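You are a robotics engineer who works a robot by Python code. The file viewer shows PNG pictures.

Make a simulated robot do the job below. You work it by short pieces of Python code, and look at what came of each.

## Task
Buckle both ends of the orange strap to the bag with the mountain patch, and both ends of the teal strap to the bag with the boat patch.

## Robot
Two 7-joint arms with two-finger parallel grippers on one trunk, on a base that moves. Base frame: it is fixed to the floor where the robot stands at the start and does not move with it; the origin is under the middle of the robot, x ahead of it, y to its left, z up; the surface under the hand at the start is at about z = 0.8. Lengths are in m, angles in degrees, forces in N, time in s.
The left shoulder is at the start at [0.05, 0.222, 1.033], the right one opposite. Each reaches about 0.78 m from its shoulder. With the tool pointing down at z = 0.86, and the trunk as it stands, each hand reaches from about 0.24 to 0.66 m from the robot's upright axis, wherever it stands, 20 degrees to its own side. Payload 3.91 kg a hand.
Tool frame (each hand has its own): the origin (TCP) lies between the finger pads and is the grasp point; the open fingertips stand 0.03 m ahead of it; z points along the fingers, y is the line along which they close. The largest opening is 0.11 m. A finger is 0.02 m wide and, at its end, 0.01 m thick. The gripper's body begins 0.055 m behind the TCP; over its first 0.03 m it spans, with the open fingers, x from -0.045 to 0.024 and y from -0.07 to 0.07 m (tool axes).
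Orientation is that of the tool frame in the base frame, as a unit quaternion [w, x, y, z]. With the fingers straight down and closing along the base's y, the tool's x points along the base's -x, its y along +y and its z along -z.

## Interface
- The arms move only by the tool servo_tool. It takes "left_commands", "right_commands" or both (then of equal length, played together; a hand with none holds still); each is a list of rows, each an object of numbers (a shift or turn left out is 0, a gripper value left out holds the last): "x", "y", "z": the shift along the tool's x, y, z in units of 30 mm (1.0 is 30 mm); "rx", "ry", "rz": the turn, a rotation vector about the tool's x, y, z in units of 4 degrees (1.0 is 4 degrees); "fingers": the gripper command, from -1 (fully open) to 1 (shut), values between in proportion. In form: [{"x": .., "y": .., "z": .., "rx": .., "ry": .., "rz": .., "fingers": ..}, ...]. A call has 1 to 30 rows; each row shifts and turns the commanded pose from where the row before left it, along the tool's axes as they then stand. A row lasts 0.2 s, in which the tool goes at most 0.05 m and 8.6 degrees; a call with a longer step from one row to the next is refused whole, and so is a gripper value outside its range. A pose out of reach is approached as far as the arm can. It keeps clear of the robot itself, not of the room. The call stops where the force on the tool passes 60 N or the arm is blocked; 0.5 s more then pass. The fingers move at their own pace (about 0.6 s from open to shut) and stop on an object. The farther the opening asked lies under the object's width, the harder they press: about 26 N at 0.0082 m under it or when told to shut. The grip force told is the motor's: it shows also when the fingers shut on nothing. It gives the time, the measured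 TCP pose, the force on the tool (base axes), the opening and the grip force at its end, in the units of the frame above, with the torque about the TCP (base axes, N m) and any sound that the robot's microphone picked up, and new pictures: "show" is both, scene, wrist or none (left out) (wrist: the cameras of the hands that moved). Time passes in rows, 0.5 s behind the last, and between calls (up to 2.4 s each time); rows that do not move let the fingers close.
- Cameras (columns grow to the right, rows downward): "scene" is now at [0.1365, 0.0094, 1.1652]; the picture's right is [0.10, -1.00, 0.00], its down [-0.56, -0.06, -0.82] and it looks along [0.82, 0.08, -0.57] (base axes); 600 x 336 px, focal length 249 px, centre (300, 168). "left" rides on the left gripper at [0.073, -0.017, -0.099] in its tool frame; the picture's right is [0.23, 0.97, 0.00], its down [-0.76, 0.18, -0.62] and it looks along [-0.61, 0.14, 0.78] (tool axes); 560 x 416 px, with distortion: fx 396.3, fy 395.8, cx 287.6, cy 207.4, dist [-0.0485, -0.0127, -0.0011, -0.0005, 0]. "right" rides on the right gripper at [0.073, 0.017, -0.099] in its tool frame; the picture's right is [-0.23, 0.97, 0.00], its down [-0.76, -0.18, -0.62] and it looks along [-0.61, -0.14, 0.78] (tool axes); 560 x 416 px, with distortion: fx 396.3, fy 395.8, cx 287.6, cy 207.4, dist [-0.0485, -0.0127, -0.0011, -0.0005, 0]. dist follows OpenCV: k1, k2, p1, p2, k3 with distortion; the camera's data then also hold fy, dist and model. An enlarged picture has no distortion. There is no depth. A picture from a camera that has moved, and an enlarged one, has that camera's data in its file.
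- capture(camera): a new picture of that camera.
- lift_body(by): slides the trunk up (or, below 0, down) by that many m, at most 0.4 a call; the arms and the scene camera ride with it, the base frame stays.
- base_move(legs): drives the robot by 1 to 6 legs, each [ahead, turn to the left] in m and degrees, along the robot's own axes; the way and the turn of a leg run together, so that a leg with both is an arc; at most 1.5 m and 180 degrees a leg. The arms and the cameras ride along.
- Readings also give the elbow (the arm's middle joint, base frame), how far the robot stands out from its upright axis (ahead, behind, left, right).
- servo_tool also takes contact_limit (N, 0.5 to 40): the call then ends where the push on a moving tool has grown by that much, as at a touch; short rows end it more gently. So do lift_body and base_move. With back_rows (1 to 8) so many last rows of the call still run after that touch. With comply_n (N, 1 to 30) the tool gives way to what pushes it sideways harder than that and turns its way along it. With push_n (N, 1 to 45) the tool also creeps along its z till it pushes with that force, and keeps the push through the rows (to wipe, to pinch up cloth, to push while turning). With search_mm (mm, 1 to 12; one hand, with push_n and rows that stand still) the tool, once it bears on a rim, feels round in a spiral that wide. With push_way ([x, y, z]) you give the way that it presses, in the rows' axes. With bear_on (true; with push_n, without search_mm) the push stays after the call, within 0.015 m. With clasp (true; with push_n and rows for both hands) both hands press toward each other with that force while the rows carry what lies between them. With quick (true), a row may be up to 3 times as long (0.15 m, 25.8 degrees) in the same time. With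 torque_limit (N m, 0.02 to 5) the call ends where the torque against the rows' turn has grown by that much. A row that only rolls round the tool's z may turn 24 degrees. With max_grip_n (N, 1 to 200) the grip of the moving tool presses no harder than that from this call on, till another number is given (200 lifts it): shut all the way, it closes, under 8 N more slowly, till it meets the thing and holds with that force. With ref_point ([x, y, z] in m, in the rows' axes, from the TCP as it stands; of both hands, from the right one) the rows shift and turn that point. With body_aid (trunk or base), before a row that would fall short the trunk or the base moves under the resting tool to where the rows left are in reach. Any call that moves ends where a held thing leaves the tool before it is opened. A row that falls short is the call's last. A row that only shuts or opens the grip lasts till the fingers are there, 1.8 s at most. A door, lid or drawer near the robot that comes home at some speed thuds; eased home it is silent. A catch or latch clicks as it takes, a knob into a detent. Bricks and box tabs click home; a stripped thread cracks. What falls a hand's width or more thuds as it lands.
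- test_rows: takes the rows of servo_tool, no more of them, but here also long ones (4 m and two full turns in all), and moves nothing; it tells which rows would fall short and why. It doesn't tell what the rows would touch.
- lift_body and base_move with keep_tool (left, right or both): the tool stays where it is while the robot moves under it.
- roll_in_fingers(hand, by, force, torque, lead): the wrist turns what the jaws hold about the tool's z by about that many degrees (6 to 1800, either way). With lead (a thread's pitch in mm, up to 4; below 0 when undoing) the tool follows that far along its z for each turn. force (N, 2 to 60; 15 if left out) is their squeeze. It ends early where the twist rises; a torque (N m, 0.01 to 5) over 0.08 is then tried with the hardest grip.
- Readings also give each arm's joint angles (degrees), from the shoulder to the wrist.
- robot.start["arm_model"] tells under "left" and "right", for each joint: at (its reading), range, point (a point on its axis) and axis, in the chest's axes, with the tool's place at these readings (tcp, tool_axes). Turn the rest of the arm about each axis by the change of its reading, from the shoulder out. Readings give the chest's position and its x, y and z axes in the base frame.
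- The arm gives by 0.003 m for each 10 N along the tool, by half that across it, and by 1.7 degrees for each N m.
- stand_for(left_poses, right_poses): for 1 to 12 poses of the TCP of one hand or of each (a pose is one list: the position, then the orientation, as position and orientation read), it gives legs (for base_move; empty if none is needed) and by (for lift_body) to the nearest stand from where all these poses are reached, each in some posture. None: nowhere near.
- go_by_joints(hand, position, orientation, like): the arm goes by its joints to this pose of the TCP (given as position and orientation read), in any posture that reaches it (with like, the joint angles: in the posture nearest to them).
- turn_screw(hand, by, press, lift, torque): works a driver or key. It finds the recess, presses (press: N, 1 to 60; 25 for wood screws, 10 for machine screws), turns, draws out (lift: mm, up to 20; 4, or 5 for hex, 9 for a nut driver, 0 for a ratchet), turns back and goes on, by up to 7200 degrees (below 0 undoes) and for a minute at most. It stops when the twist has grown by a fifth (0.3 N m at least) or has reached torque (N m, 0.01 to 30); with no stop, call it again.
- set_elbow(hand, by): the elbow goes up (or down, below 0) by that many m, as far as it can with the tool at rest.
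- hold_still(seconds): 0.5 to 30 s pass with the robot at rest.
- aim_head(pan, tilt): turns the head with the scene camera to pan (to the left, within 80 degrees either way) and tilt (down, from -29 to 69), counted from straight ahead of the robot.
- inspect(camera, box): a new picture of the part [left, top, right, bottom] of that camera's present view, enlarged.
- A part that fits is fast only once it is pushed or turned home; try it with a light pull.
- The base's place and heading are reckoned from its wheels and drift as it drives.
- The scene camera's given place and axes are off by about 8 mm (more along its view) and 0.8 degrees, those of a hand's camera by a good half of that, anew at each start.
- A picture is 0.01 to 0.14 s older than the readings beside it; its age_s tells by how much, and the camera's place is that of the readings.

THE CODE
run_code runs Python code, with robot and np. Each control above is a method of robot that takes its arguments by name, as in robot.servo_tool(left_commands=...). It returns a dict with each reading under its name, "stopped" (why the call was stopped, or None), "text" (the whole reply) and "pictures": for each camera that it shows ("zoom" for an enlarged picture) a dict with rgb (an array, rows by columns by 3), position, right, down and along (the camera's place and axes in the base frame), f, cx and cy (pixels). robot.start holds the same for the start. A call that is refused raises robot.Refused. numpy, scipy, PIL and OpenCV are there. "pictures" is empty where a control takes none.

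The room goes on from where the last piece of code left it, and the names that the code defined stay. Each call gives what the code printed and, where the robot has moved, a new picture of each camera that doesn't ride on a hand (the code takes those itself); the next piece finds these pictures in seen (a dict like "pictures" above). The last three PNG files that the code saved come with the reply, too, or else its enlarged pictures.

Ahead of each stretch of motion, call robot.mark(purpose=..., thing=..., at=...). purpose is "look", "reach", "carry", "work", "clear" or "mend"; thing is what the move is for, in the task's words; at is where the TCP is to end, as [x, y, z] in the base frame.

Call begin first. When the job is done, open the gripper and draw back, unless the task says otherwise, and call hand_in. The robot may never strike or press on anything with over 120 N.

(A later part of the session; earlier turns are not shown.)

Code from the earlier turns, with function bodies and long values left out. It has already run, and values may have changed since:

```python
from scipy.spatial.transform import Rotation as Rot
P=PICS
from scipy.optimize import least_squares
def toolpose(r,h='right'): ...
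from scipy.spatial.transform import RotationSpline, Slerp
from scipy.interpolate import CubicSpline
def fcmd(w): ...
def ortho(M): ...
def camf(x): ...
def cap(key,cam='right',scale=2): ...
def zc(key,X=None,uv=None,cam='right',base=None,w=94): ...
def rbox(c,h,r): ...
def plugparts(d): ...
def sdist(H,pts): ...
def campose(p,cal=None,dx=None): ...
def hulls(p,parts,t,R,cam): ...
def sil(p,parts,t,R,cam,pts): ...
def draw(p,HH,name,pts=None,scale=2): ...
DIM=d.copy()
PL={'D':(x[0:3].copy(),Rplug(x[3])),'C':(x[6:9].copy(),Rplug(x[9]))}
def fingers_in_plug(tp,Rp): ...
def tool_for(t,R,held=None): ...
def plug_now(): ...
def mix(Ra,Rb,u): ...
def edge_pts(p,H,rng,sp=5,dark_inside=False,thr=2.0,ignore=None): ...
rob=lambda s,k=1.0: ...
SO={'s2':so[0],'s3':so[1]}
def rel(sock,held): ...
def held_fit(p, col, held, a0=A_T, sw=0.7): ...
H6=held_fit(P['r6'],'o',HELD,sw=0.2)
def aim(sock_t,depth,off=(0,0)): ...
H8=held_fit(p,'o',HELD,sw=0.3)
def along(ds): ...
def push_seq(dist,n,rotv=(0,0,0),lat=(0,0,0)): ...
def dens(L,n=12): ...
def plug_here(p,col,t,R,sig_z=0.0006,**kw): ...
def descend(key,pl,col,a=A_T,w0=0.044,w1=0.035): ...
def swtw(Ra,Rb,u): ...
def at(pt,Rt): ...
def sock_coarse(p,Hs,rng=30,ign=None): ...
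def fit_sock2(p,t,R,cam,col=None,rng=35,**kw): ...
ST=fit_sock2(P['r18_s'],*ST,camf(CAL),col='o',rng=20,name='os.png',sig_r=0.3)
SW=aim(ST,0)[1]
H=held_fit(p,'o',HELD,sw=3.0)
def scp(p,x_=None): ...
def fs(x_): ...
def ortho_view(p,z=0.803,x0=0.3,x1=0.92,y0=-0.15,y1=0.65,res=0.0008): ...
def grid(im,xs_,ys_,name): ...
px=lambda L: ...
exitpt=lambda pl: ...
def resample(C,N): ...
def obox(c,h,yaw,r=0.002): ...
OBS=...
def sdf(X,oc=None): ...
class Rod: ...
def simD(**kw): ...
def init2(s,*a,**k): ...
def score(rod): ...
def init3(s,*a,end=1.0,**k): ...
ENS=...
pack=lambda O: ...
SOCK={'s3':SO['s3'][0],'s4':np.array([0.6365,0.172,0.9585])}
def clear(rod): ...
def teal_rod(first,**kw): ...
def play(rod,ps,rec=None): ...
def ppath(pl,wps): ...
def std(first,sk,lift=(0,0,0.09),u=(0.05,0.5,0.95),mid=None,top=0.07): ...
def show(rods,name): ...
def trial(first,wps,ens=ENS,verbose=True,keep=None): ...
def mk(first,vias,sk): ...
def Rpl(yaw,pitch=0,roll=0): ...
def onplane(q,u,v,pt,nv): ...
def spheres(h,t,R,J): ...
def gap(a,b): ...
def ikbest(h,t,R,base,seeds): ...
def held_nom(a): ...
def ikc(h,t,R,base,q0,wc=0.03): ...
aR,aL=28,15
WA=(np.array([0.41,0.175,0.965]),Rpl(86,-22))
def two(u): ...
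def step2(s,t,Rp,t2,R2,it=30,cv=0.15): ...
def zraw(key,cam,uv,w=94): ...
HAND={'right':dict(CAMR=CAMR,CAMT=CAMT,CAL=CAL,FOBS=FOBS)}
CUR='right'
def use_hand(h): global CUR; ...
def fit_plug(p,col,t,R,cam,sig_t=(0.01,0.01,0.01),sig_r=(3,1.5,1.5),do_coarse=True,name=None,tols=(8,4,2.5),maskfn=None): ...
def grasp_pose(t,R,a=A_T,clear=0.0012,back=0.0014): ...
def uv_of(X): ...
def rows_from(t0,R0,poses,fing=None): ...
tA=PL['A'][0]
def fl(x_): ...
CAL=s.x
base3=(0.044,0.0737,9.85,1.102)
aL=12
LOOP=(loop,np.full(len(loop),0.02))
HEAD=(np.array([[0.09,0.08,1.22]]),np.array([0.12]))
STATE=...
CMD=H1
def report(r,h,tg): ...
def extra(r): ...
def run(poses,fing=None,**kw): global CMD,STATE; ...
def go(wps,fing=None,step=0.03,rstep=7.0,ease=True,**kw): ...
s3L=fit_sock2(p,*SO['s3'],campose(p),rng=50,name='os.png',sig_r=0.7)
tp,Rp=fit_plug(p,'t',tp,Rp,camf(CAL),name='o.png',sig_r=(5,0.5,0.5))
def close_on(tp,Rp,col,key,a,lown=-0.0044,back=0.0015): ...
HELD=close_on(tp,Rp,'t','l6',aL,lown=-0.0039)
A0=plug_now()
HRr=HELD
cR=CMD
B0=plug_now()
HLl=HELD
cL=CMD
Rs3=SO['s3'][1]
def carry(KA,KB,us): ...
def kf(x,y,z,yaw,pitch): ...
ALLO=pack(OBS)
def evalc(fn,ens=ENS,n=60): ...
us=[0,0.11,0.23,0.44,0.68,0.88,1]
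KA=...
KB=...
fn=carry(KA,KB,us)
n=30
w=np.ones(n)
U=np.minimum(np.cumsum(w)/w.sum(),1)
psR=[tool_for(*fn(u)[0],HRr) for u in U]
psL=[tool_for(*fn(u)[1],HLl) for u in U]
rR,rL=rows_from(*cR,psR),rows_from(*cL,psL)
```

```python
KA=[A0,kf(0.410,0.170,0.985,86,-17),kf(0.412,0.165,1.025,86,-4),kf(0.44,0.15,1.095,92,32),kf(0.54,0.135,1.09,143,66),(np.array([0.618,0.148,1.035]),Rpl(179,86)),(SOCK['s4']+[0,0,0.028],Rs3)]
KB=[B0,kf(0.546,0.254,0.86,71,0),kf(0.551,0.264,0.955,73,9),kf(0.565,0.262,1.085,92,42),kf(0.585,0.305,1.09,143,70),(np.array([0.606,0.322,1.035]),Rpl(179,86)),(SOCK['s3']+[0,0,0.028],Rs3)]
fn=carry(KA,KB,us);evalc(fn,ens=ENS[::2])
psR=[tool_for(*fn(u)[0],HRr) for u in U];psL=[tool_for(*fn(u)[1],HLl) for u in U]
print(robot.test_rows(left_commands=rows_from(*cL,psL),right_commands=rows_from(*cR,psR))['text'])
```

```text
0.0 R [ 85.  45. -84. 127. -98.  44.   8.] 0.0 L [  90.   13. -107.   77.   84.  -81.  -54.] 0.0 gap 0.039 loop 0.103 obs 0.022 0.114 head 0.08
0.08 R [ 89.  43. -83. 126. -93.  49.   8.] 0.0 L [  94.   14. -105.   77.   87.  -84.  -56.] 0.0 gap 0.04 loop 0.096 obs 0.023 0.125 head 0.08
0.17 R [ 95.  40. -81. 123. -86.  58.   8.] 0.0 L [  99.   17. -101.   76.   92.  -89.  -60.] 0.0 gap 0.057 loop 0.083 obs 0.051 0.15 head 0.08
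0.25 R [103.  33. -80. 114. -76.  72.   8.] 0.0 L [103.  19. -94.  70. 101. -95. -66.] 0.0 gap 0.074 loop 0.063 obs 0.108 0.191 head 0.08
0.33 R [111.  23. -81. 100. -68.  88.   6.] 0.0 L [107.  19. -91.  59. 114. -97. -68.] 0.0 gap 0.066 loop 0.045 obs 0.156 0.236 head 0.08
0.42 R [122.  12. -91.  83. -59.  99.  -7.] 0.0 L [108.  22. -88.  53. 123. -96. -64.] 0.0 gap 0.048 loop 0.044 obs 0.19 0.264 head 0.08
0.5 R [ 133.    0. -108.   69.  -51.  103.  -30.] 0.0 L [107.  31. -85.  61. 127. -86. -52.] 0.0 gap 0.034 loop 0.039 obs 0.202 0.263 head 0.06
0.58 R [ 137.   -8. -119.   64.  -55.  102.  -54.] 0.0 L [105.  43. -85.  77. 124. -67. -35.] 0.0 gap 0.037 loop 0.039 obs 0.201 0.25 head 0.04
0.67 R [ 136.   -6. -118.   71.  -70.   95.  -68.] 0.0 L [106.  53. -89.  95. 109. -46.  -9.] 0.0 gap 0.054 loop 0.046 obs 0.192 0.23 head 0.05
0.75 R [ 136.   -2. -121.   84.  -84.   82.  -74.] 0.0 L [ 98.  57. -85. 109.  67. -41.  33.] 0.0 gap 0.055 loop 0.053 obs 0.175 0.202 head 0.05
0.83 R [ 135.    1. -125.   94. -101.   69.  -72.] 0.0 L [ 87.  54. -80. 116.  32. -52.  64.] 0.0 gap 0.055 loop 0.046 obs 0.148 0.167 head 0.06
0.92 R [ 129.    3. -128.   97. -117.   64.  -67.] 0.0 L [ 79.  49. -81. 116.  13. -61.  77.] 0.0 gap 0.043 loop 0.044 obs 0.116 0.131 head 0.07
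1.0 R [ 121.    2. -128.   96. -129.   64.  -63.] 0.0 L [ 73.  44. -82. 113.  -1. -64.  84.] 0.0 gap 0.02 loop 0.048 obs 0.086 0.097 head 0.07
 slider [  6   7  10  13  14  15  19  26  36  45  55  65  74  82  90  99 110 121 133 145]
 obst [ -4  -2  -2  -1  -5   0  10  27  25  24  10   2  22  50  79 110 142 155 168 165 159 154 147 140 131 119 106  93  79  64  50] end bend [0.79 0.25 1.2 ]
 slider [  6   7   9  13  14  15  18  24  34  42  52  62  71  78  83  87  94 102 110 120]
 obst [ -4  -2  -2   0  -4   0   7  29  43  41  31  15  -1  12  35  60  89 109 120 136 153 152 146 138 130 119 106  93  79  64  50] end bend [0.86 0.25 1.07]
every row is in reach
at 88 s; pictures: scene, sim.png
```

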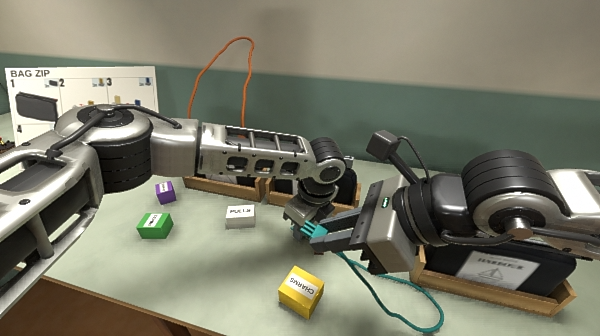

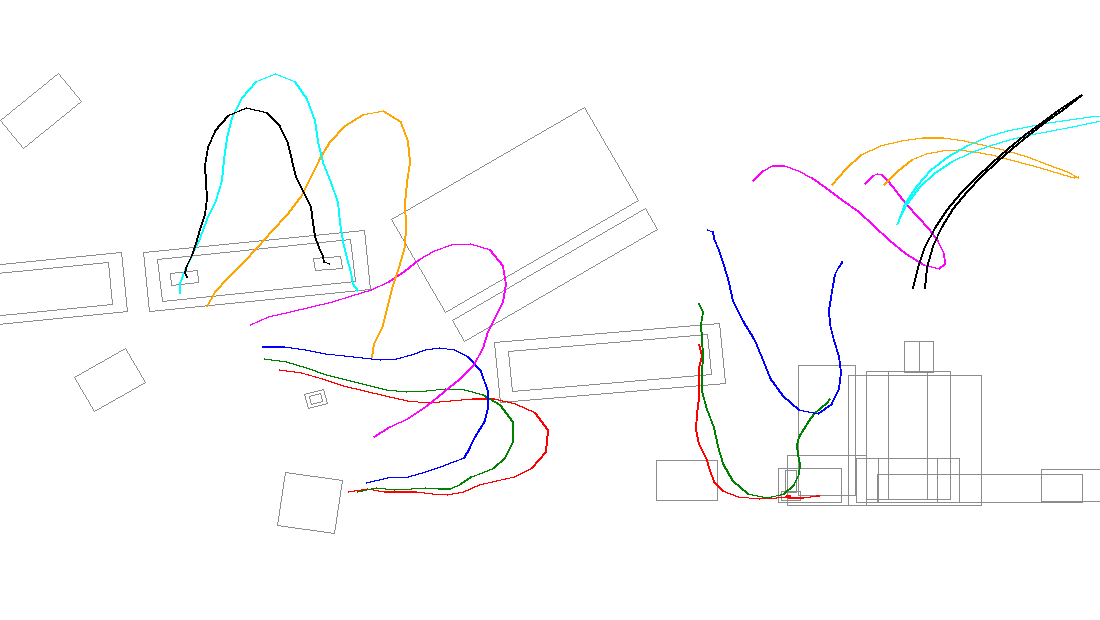

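```python
KA=[A0,kf(0.410,0.170,0.988,86,-17),kf(0.410,0.170,1.032,85,-3),kf(0.43,0.17,1.11,87,33),kf(0.54,0.135,1.095,141,65),(np.array([0.618,0.148,1.035]),Rpl(179,86)),(SOCK['s4']+[0,0,0.028],Rs3)]
KB=[B0,kf(0.546,0.254,0.86,71,0),kf(0.550,0.266,0.96,72,10),kf(0.558,0.272,1.10,86,43),kf(0.585,0.305,1.095,141,69),(np.array([0.606,0.322,1.035]),Rpl(179,86)),(SOCK['s3']+[0,0,0.028],Rs3)]
fn=carry(KA,KB,us);evalc(fn,ens=ENS[::2])
psR=[tool_for(*fn(u)[0],HRr) for u in U];psL=[tool_for(*fn(u)[1],HLl) for u in U]
print(robot.test_rows(left_commands=rows_from(*cL,psL),right_commands=rows_from(*cR,psR))['text'])
```

```text
0.0 R [ 85.  45. -84. 127. -98.  44.   8.] 0.0 L [  90.   13. -107.   77.   84.  -81.  -54.] 0.0 gap 0.039 loop 0.103 obs 0.022 0.114 head 0.08
0.08 R [ 89.  44. -83. 126. -93.  49.   8.] 0.0 L [  94.   14. -105.   77.   87.  -84.  -56.] 0.0 gap 0.041 loop 0.096 obs 0.023 0.126 head 0.08
0.17 R [ 96.  39. -81. 122. -85.  59.   9.] 0.0 L [  99.   17. -100.   76.   93.  -89.  -61.] 0.0 gap 0.057 loop 0.081 obs 0.053 0.156 head 0.08
0.25 R [105.  30. -80. 113. -76.  73.  11.] 0.0 L [103.  20. -93.  69. 102. -95. -68.] 0.0 gap 0.074 loop 0.058 obs 0.113 0.204 head 0.08
0.33 R [113.  19. -81.  97. -67.  90.  10.] 0.0 L [109.  20. -93.  57. 117. -99. -74.] 0.0 gap 0.064 loop 0.038 obs 0.166 0.248 head 0.08
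0.42 R [125.   7. -92.  78. -56. 100.  -2.] 0.0 L [112.  21. -94.  49. 130. -99. -72.] 0.0 gap 0.045 loop 0.035 obs 0.204 0.281 head 0.07
0.5 R [ 135.   -5. -110.   63.  -47.  106.  -27.] 0.0 L [111.  29. -91.  55. 135. -90. -60.] 0.0 gap 0.029 loop 0.032 obs 0.216 0.278 head 0.05
0.58 R [ 137.  -11. -120.   59.  -51.  104.  -53.] 0.0 L [111.  42. -92.  73. 133. -69. -43.] 0.0 gap 0.031 loop 0.033 obs 0.212 0.26 head 0.04
0.67 R [ 136.   -8. -119.   68.  -67.   96.  -68.] 0.0 L [113.  52. -98.  92. 118. -45. -16.] 0.0 gap 0.051 loop 0.043 obs 0.198 0.234 head 0.04
0.75 R [ 137.   -3. -122.   83.  -82.   81.  -75.] 0.0 L [106.  56. -95. 108.  72. -37.  33.] 0.0 gap 0.056 loop 0.054 obs 0.177 0.203 head 0.05
0.83 R [ 136.    1. -127.   93. -100.   67.  -72.] 0.0 L [ 93.  54. -88. 116.  33. -50.  67.] 0.0 gap 0.055 loop 0.046 obs 0.149 0.168 head 0.06
0.92 R [ 129.    3. -128.   97. -117.   64.  -67.] 0.0 L [ 85.  49. -88. 116.  13. -60.  81.] 0.0 gap 0.043 loop 0.044 obs 0.116 0.131 head 0.07
1.0 R [ 122.    2. -128.   96. -129.   64.  -63.] 0.0 L [ 79.  44. -89. 113.  -0. -64.  88.] 0.0 gap 0.02 loop 0.048 obs 0.086 0.097 head 0.07
 slider [  6   7  10  13  14  15  20  26  36  46  57  67  76  83  92 102 113 124 135 147]
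 obst [ -4  -3  -2  -1  -4   0  19  33  31  37  26  23  40  66  94 121 149 160 173 172 165 157 150 141 132 120 106  93  78  64  50] end bend [0.79 0.25 1.2 ]
 slider [  6   7   9  13  14  15  18  25  34  43  53  63  72  78  82  88  95 102 111 119]
 obst [ -4  -2  -2   0  -4   0  16  44  51  49  46  34  25  30  50  70  94 111 121 136 153 156 148 140 131 120 106  93  78  64  50] end bend [0.86 0.25 1.07]
every row is in reach
at 88 s; pictures: scene, sim.png
```

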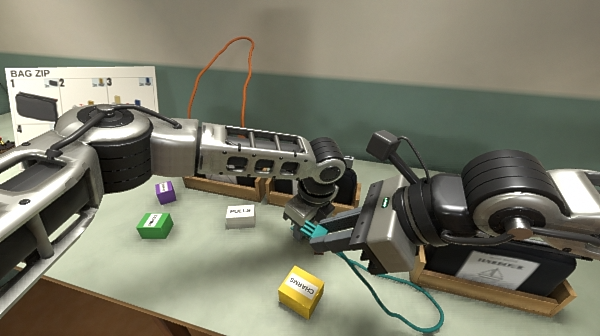

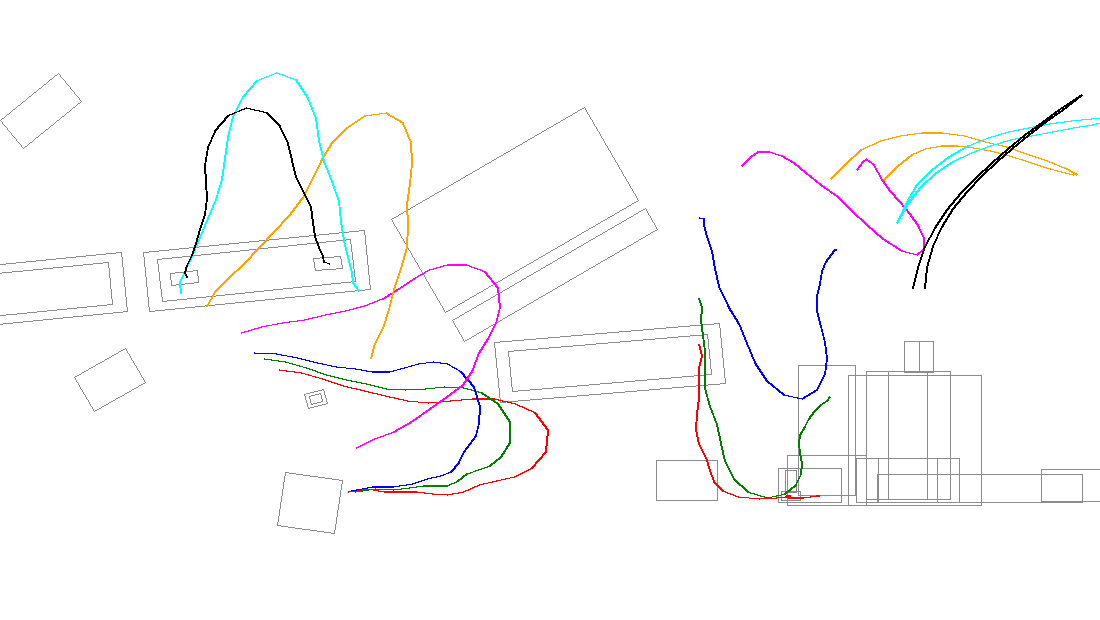

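```python
def both(psL,psR,fL=None,fR=None,**kw):
    global STATE,CMD
    use_hand('left');cl=CMD;cr=HAND['right']['CMD']
    rL,rR=rows_from(*cl,psL,fL),rows_from(*cr,psR,fR)
    mx=max(np.linalg.norm([q['rx'],q['ry'],q['rz']])*4 for q in rL+rR);assert mx<8.5,mx
    STATE=r=robot.servo_tool(left_commands=rL,right_commands=rR,**kw);report(r,'left',psL[-1]);report(r,'right',psR[-1]);extra(r)
    ok=r['stopped'] is None
    CMD=psL[-1] if ok else toolpose(r,'left');HAND['right']['CMD']=psR[-1] if ok else toolpose(r,'right');return r
def seg(u0,u1,n):
    w=np.ones(n);w[0]=w[-1]=0.5;U=np.minimum(u0+(u1-u0)*np.cumsum(w)/w.sum(),1)
    return [tool_for(*fn(u)[1],HLl) for u in U],[tool_for(*fn(u)[0],HRr) for u in U]
robot.mark(purpose='carry',thing='teal strap, both ends',at=[float(v) for v in psL[-1][0]])
r=both(*seg(0,0.43,17))
cap('l7','left');p=zc('S28',uv=(335,215),cam='scene',w=240)
```

```text
left pos [0.5589 0.2776 1.1271] err mm [ 0.9  0.4 -1. ] rot err [ 0.12  0.06 -0.24] F [-0.1, -0.3, 0.5] T [0.01, -0.03, -0.01] w 0.0257 g 25.4 q [105.9, 21.5, -79.0, 48.4, 119.9, -103.2, -68.1]
right pos [0.4284 0.1632 1.1441] err mm [ 1.3 -1.2  0.8] rot err [ 0.13  0.01 -0.18] F [0.5, 0.1, -0.7] T [0.06, 0.01, 0.02] w 0.0259 g 25.9 q [121.4, 5.1, -86.8, 75.0, -60.7, 106.3, -1.7]
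 stopped None [] chest [0.0458, 0.0735, 1.1015]
at 93 s; pictures: scene, l7.png, S28.png
```

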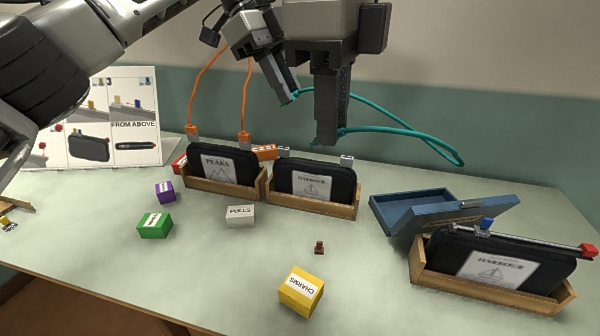

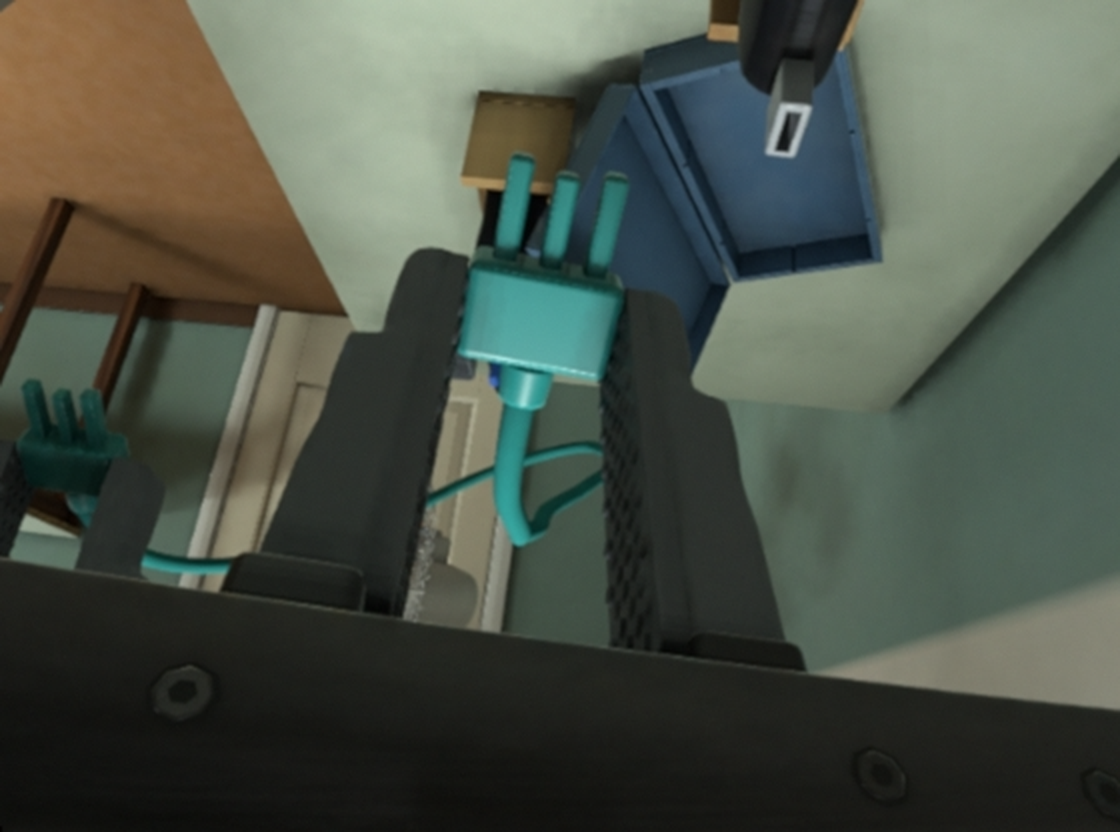

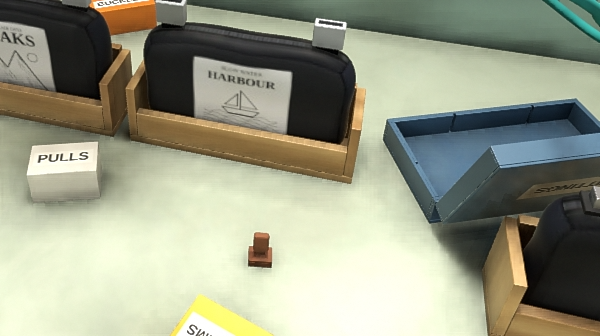

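```python
p=zc('l7_s4',uv=(395,57),cam='left',w=94);s4L=fit_sock2(p,SOCK['s4'],Rs3,campose(p),rng=60,name='os.png',sig_r=0.7);print(s4L[0],SOCK['s4'])
p=zc('l7_p',uv=uv_of(HELD[0]),w=175,cam='left');Hh=held_fit(p,'t',HELD,a0=aL,sw=0.5);fingers_in_plug(*Hh)
use_hand('right');p=zc('r27_p',uv=uv_of(HELD[0]),w=175,cam='right');Hh=held_fit(p,'t',HELD,a0=aR,sw=0.5);fingers_in_plug(*Hh);use_hand('left')
```

```text
coarse [-8. 12.]
 sock fit n 135 102 median px 0.19 shift mm [ 0.56  0.66 -0.  ] rot [-0.05  0.54 -0.1 ]
[0.6349 0.1693 0.9589] [0.6356 0.1706 0.958 ]
 plug fit: n 780 rms px 1.51 shift(p,w,n) mm [0.67 0.02 1.86] rot(p,w,n) deg [ 0.08 -0.62 -0.2 ] edge 0.93
   front corner [-1.73 -0.26 -1.66]
   low corner [-20.55  -0.33  -5.45]
 plug fit: n 583 rms px 0.51 shift(p,w,n) mm [-0.01 -0.11  0.91] rot(p,w,n) deg [-0.01 -0.26  0.03] edge 1.77
   front corner [-1.37 -0.02  3.96]
   low corner [-18.37  -0.01  -4.97]
at 93 s; pictures: l7_p.png, r27_p.png, o.png
```

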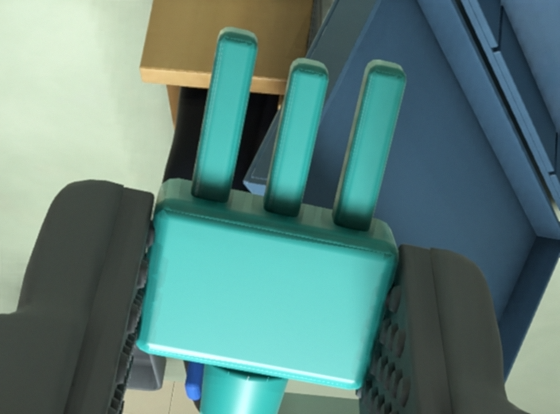

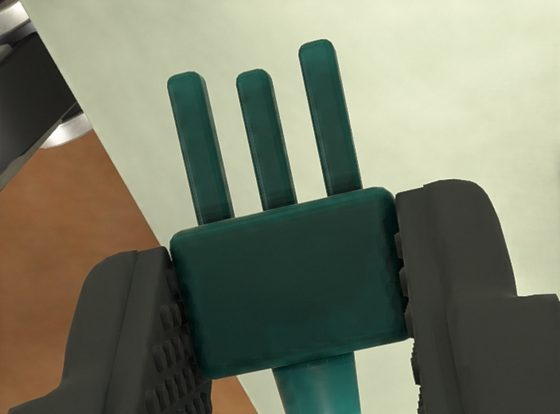

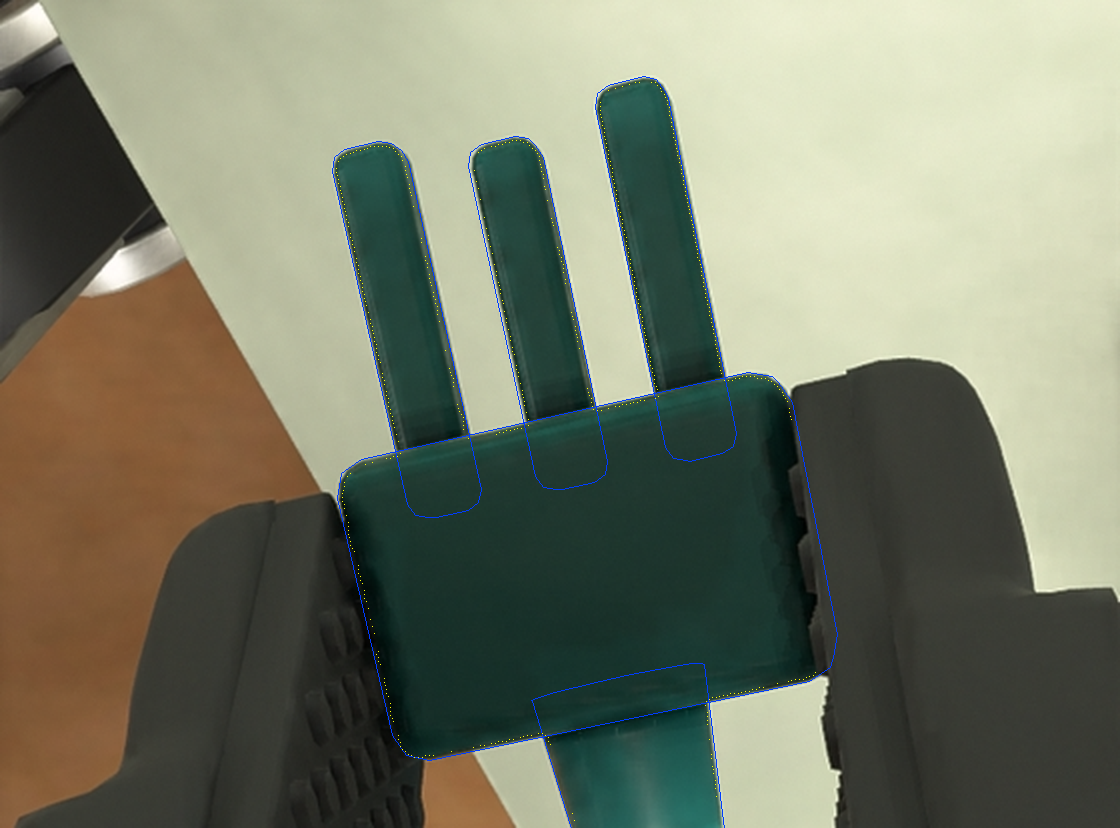

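```python
pl_,pr_=seg(0.43,1.0,24)
print(robot.test_rows(left_commands=rows_from(*CMD,pl_),right_commands=rows_from(*HAND['right']['CMD'],pr_))['text'])
r=both(pl_,pr_)
cap('l8','left');use_hand('right');cap('r28','right');use_hand('left')
```

```text
every row is in reach
left pos [0.5934 0.3103 1.0021] err mm [-0.3 -1.   0.1] rot err [ 0.23 -0.05  0.11] F [0.5, -0.4, 0.1] T [0.02, 0.01, 0.01] w 0.0257 g 26.3 q [78.7, 44.1, -89.5, 112.6, -0.4, -64.4, 88.4]
right pos [0.6081 0.1679 1.0098] err mm [-0.3 -0.2  0.5] rot err [0.24 0.3  0.05] F [-0.9, 0.2, 0.3] T [0.0, 0.01, -0.01] w 0.0259 g 26.2 q [119.9, 3.6, -125.9, 96.0, -130.5, 66.0, -64.5]
 stopped None [] chest [0.0454, 0.0725, 1.1022]
at 99 s; pictures: scene, l8.png, r28.png
```

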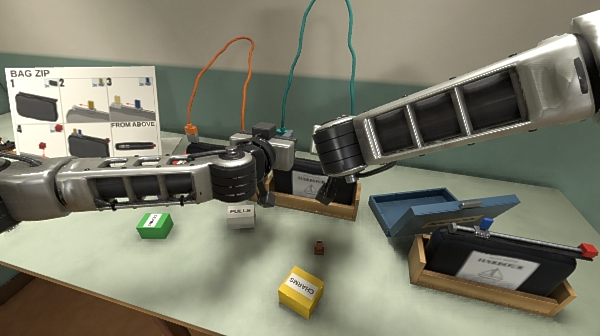

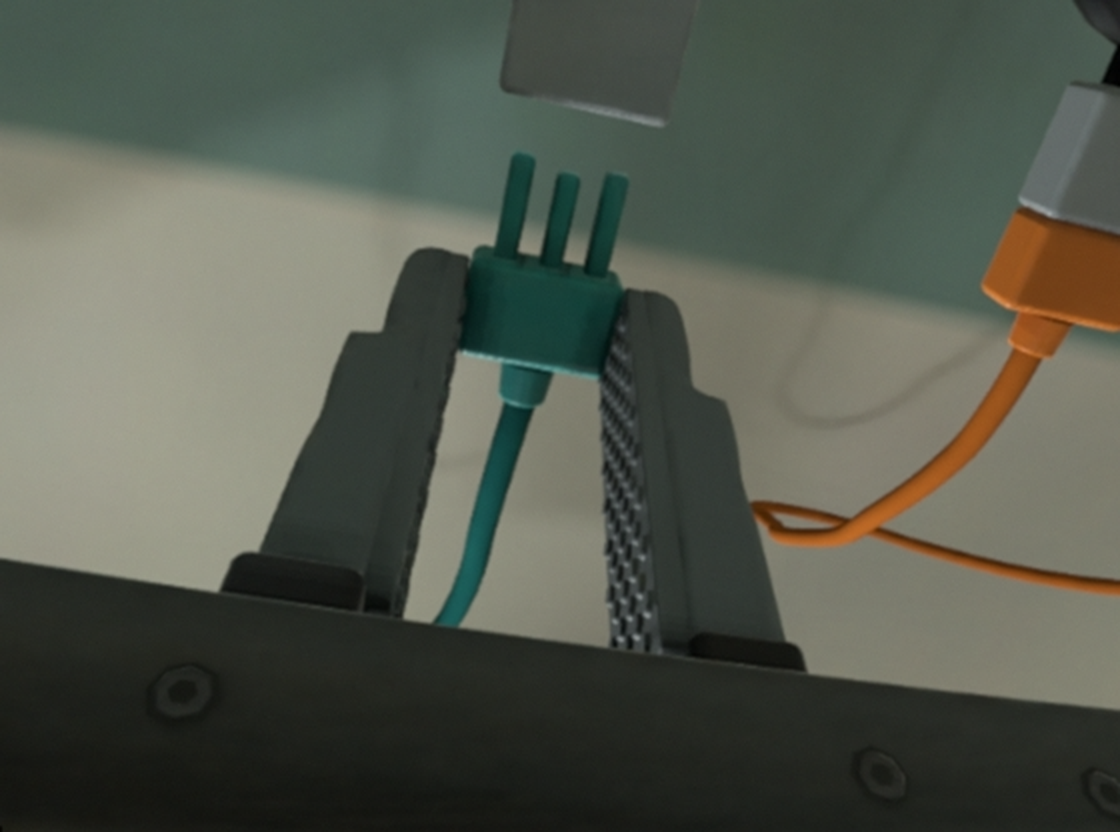

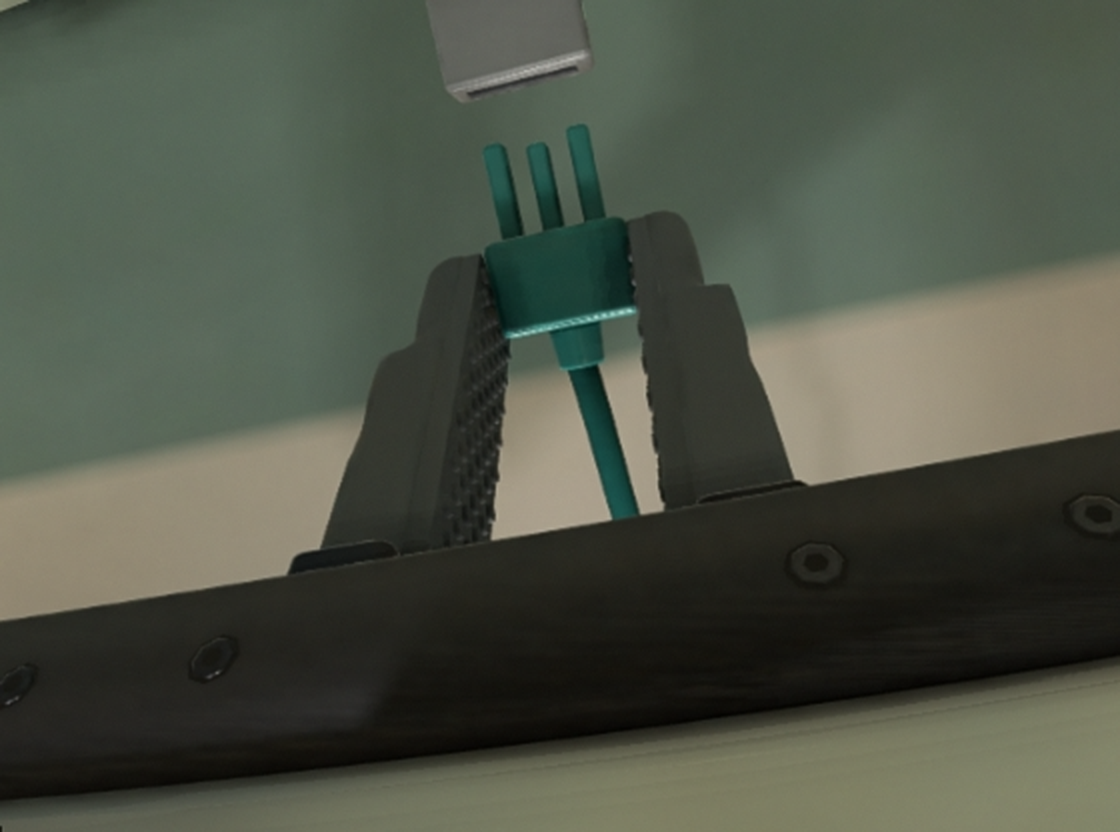

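```python
def plug_edges(p,t,R,cam,rng):
    HH=hulls(p,plugparts(DIM),t,R,cam);out=[]
    cord=hulls(p,[rbox([-DIM[0]-DIM[10]-0.02+0.002,0,0],[0.02,0.008,0.005],0.0005)],t,R,cam)[0]
    for i,H_ in enumerate(HH[:4]):
        e=edge_pts(p,H_,rng,sp=3,thr=2.0)
        if not len(e): continue
        keep=np.min([sdist(h_,e) for j,h_ in enumerate(HH) if j!=i]+[sdist(cord,e)],0)>5
        if i==0:  # the body's sides touch the pads: use only its front and rear edges
            o,Rc=cam;d=np.c_[(e[:,0]-p['cx'])/p['f'],(e[:,1]-p['cy'])/p['f'],np.ones(len(e))]@Rc.T
            X=o+d*(((t-o)@R[:,2])/(d@R[:,2]))[:,None];keep&=abs((X-t)@R[:,1])<0.0115
        out.append(e[keep])
    return np.vstack(out)
def fit_plug_g(p,held,a0,sw=0.5,name=None,valid=None):
    cam=camf(CAL);a=np.radians(a0);pv=np.array([np.cos(a),0,np.sin(a)]);nv=np.array([np.sin(a),0,-np.cos(a)]);R=np.c_[pv,np.cross(nv,pv),nv]
    t=held[0];x=np.r_[0,0,0,Rot.from_matrix(R.T@held[1]).as_rotvec(),0];parts=plugparts(DIM)
    ps=lambda x:(t+R@x[:3],R@Rot.from_rotvec(x[3:6]).as_matrix())
    for rng in (6,3.5,2.5):
        e=plug_edges(p,*ps(x),cam,rng)
        if valid is not None: e=e[valid(e)]
        f=lambda x:np.r_[rob(sil(p,parts,*ps(x),cam,e)+x[6],0.7)*0.8,x[:3]/0.01,x[3:6]/np.radians([0.15,sw,2]),x[6]/0.7]
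        x=least_squares(f,x,x_scale=[.001]*3+[.02]*3+[1],max_nfev=15).x
    r_=sil(p,parts,*ps(x),cam,e)+x[6]
    print(' plug edge fit n',len(e),'median px',round(float(np.median(abs(r_))),2),'t',np.round(ps(x)[0]*1000,2),'shift',np.round(x[:3]*1000,2),'rot',np.round(np.degrees(x[3:6]),2),'edge',round(x[6],2))
    if name: draw(p,hulls(p,parts,*ps(x),cam),name,e)
    return ps(x)
use_hand('right')
print('orange: old fit',np.round(H8[0]*1000,2));_=fit_plug_g(P['r8_p'],H8,32);_=fit_plug_g(P['r6'],H6,32);_=fit_plug_g(P['r18_p'],H,32,sw=1);print('old',np.round(H[0]*1000,2))
print('teal right');_=fit_plug_g(P['r26'],HELD,aR);_=fit_plug_g(P['r27_p'],HELD,aR)
p=zc('r28_p',uv=uv_of(HELD[0]+[0.003,0,0]),w=165,cam='right');HELD=fit_plug_g(p,HELD,aR,name='or.png')
use_hand('left');print('teal left');_=fit_plug_g(P['l6'],HELD,aL);_=fit_plug_g(P['l7_p'],HELD,aL)
p=zc('l8_p',uv=uv_of(HELD[0]+[0.003,0,0]),w=165,cam='left');HELD=fit_plug_g(p,HELD,aL,name='ol.png')
```

```text
orange: old fit [ 8.13 -0.08 35.69]
 plug edge fit n 301 median px 0.29 t [ 8.2  -0.06 35.51] shift [-0.03 -0.02  0.19] rot [ 0.02  0.22 -0.09] edge 0.32
 plug edge fit n 340 median px 0.3 t [ 8.23 -0.04 35.37] shift [-0.05 -0.1   0.47] rot [-0.   -0.33  0.16] edge -0.16
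 plug edge fit n 324 median px 0.29 t [ 8.06  0.11 39.91] shift [-0.09 -0.1   0.85] rot [ 0.02  0.94 -0.72] edge -0.11
old [ 7.68  0.01 40.68]
teal right
 plug edge fit n 328 median px 0.32 t [ 8.59 -0.11 34.97] shift [ 0.03 -0.02  0.01] rot [ 0.03 -0.01 -0.02] edge 0.08
 plug edge fit n 333 median px 0.23 t [ 8.82 -0.04 34.47] shift [ 0.   -0.1   0.56] rot [-0.01 -0.27 -0.07] edge 0.02
 plug edge fit n 336 median px 0.31 t [ 8.66 -0.06 34.66] shift [-0.04 -0.07  0.32] rot [ 0.   -0.34 -0.29] edge 0.29
teal left
 plug edge fit n 340 median px 0.3 t [10.44 -0.29 30.51] shift [-0.11  0.06 -0.15] rot [0.02 0.25 0.12] edge -0.26
 plug edge fit n 325 median px 0.36 t [10.38 -0.22 30.76] shift [-0.12 -0.01 -0.41] rot [0.05 0.02 0.03] edge -0.54
 plug edge fit n 283 median px 0.29 t [10.05 -0.12 31.55] shift [-0.28 -0.11 -1.25] rot [-0.01 -0.51  0.02] edge -0.12
at 99 s; pictures: or.png, l8_p.png, ol.png
```

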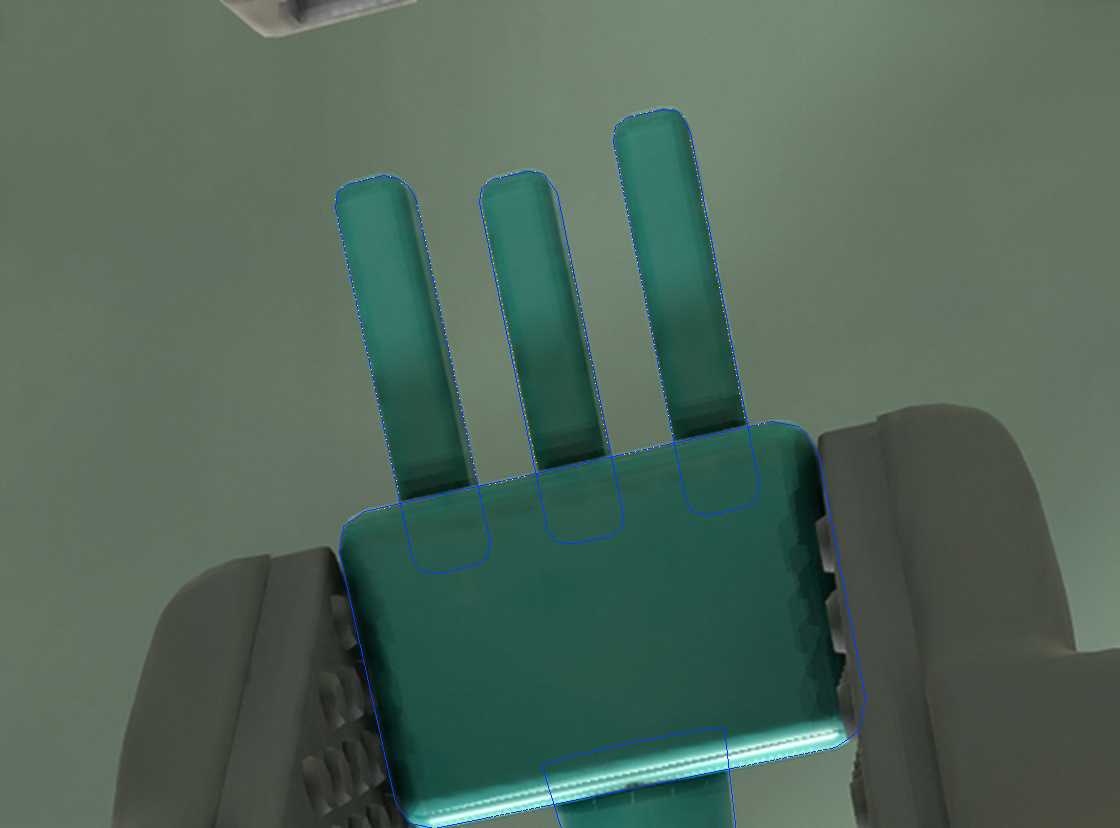

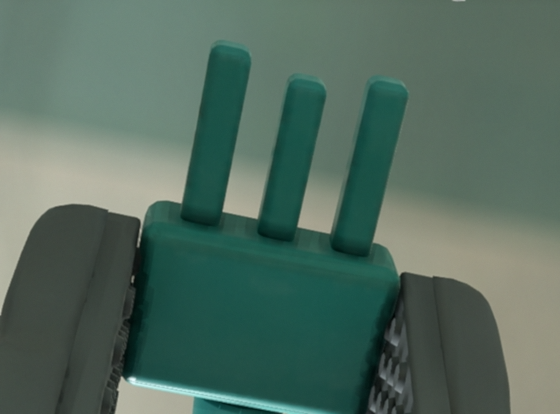

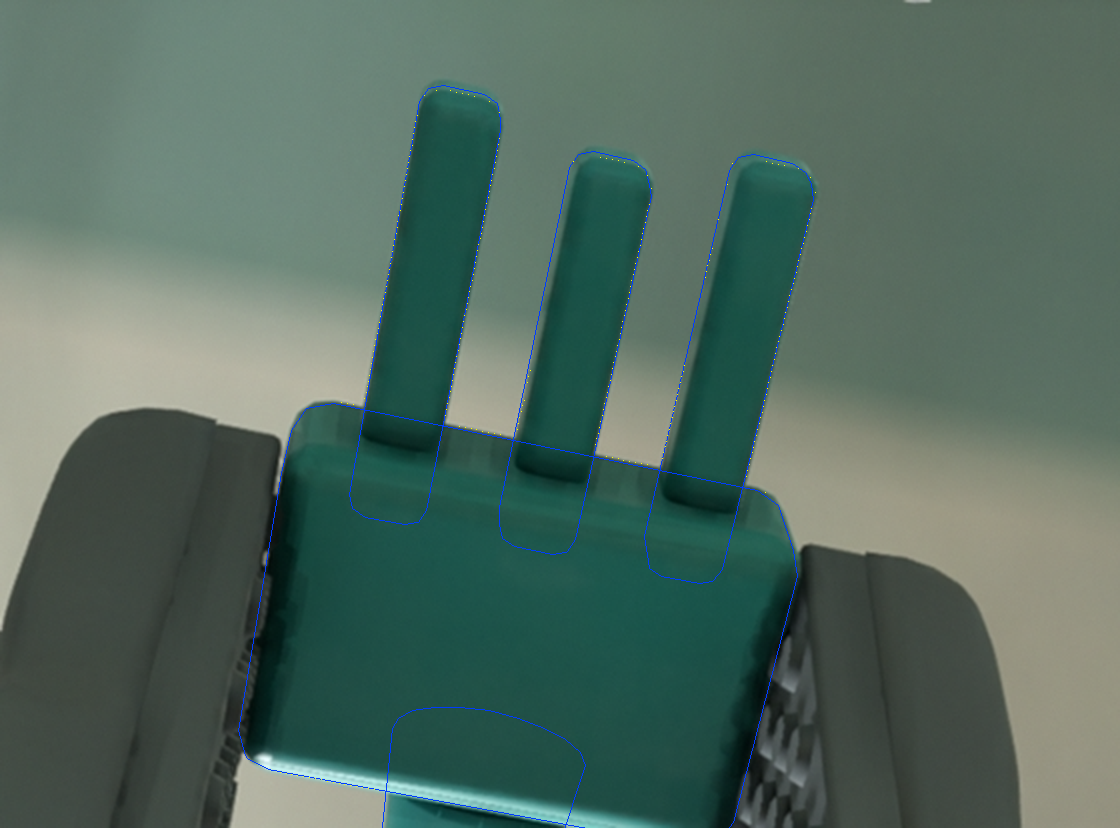

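```python
Ha=fit_plug_g(P['l6'],HELD,aL,sw=0.3);Hb=fit_plug_g(P['l7_p'],Ha,aL,sw=0.3);HELD=((Ha[0]+Hb[0])/2,ortho(Ha[1]+Hb[1]))
p=zc('l8_p2',uv=uv_of(HELD[0]-[0.001,0,0]),w=170,cam='left');draw(p,hulls(p,plugparts(DIM),*HELD,camf(CAL)),'ol.png')
def look(key,w=150,rng=35,name='os.png',dp=0.003,sig_r=0.3):
    global ST
    ST=(CMD[1].T@(SW[0]-CMD[0]),CMD[1].T@SW[1])
    p=zc(key,uv=uv_of(ST[0]+ST[1][:,0]*dp),w=w,cam=CUR)
    ST=fit_sock2(p,*ST,camf(CAL),col='t',name=name,sig_r=sig_r,rng=rng);rel(ST,HELD);print('  socket base',CMD[0]+CMD[1]@ST[0]);return p
SW=(SOCK['s3'],s3L[1]);look('l8_s',w=130,name='osl.png',sig_r=0.15)
use_hand('right');SW=(s4L[0],Rs3);look('r28_s',w=130,name='osr.png');use_hand('left')
import shutil;shutil.copy('ol.png','z1.png');shutil.copy('osl.png','z2.png');shutil.copy('osr.png','z3.png')
```

```text
plug edge fit n 339 median px 0.31 t [10.43 -0.29 30.51] shift [0.16 0.17 1.1 ] rot [0.02 0.13 0.13] edge -0.26
 plug edge fit n 325 median px 0.36 t [10.38 -0.22 30.76] shift [-0.   -0.08 -0.25] rot [0.05 0.01 0.03] edge -0.54
 coarse [-5. 33.]
 sock fit n 37 70 median px 0.08 shift mm [-0.07  0.06 -0.  ] rot [ 0.02 -0.    0.22]
 tip in socket axes (depth in, w, n) mm [-8.47 -0.06 -2.09] rot (p,w,n) [ 0.04 -0.13 -0.16]
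  socket base [0.6204 0.3137 0.9603]
 coarse [19.  0.]
 sock fit n 100 109 median px 0.07 shift mm [ 0.06 -0.01  0.03] rot [-0.03  0.24  0.19]
 tip in socket axes (depth in, w, n) mm [-9.47  0.26 -0.93] rot (p,w,n) [ 0.04 -0.56 -0.39]
  socket base [0.6349 0.1709 0.9592]
at 99 s; pictures: z1.png, z2.png, z3.png
```

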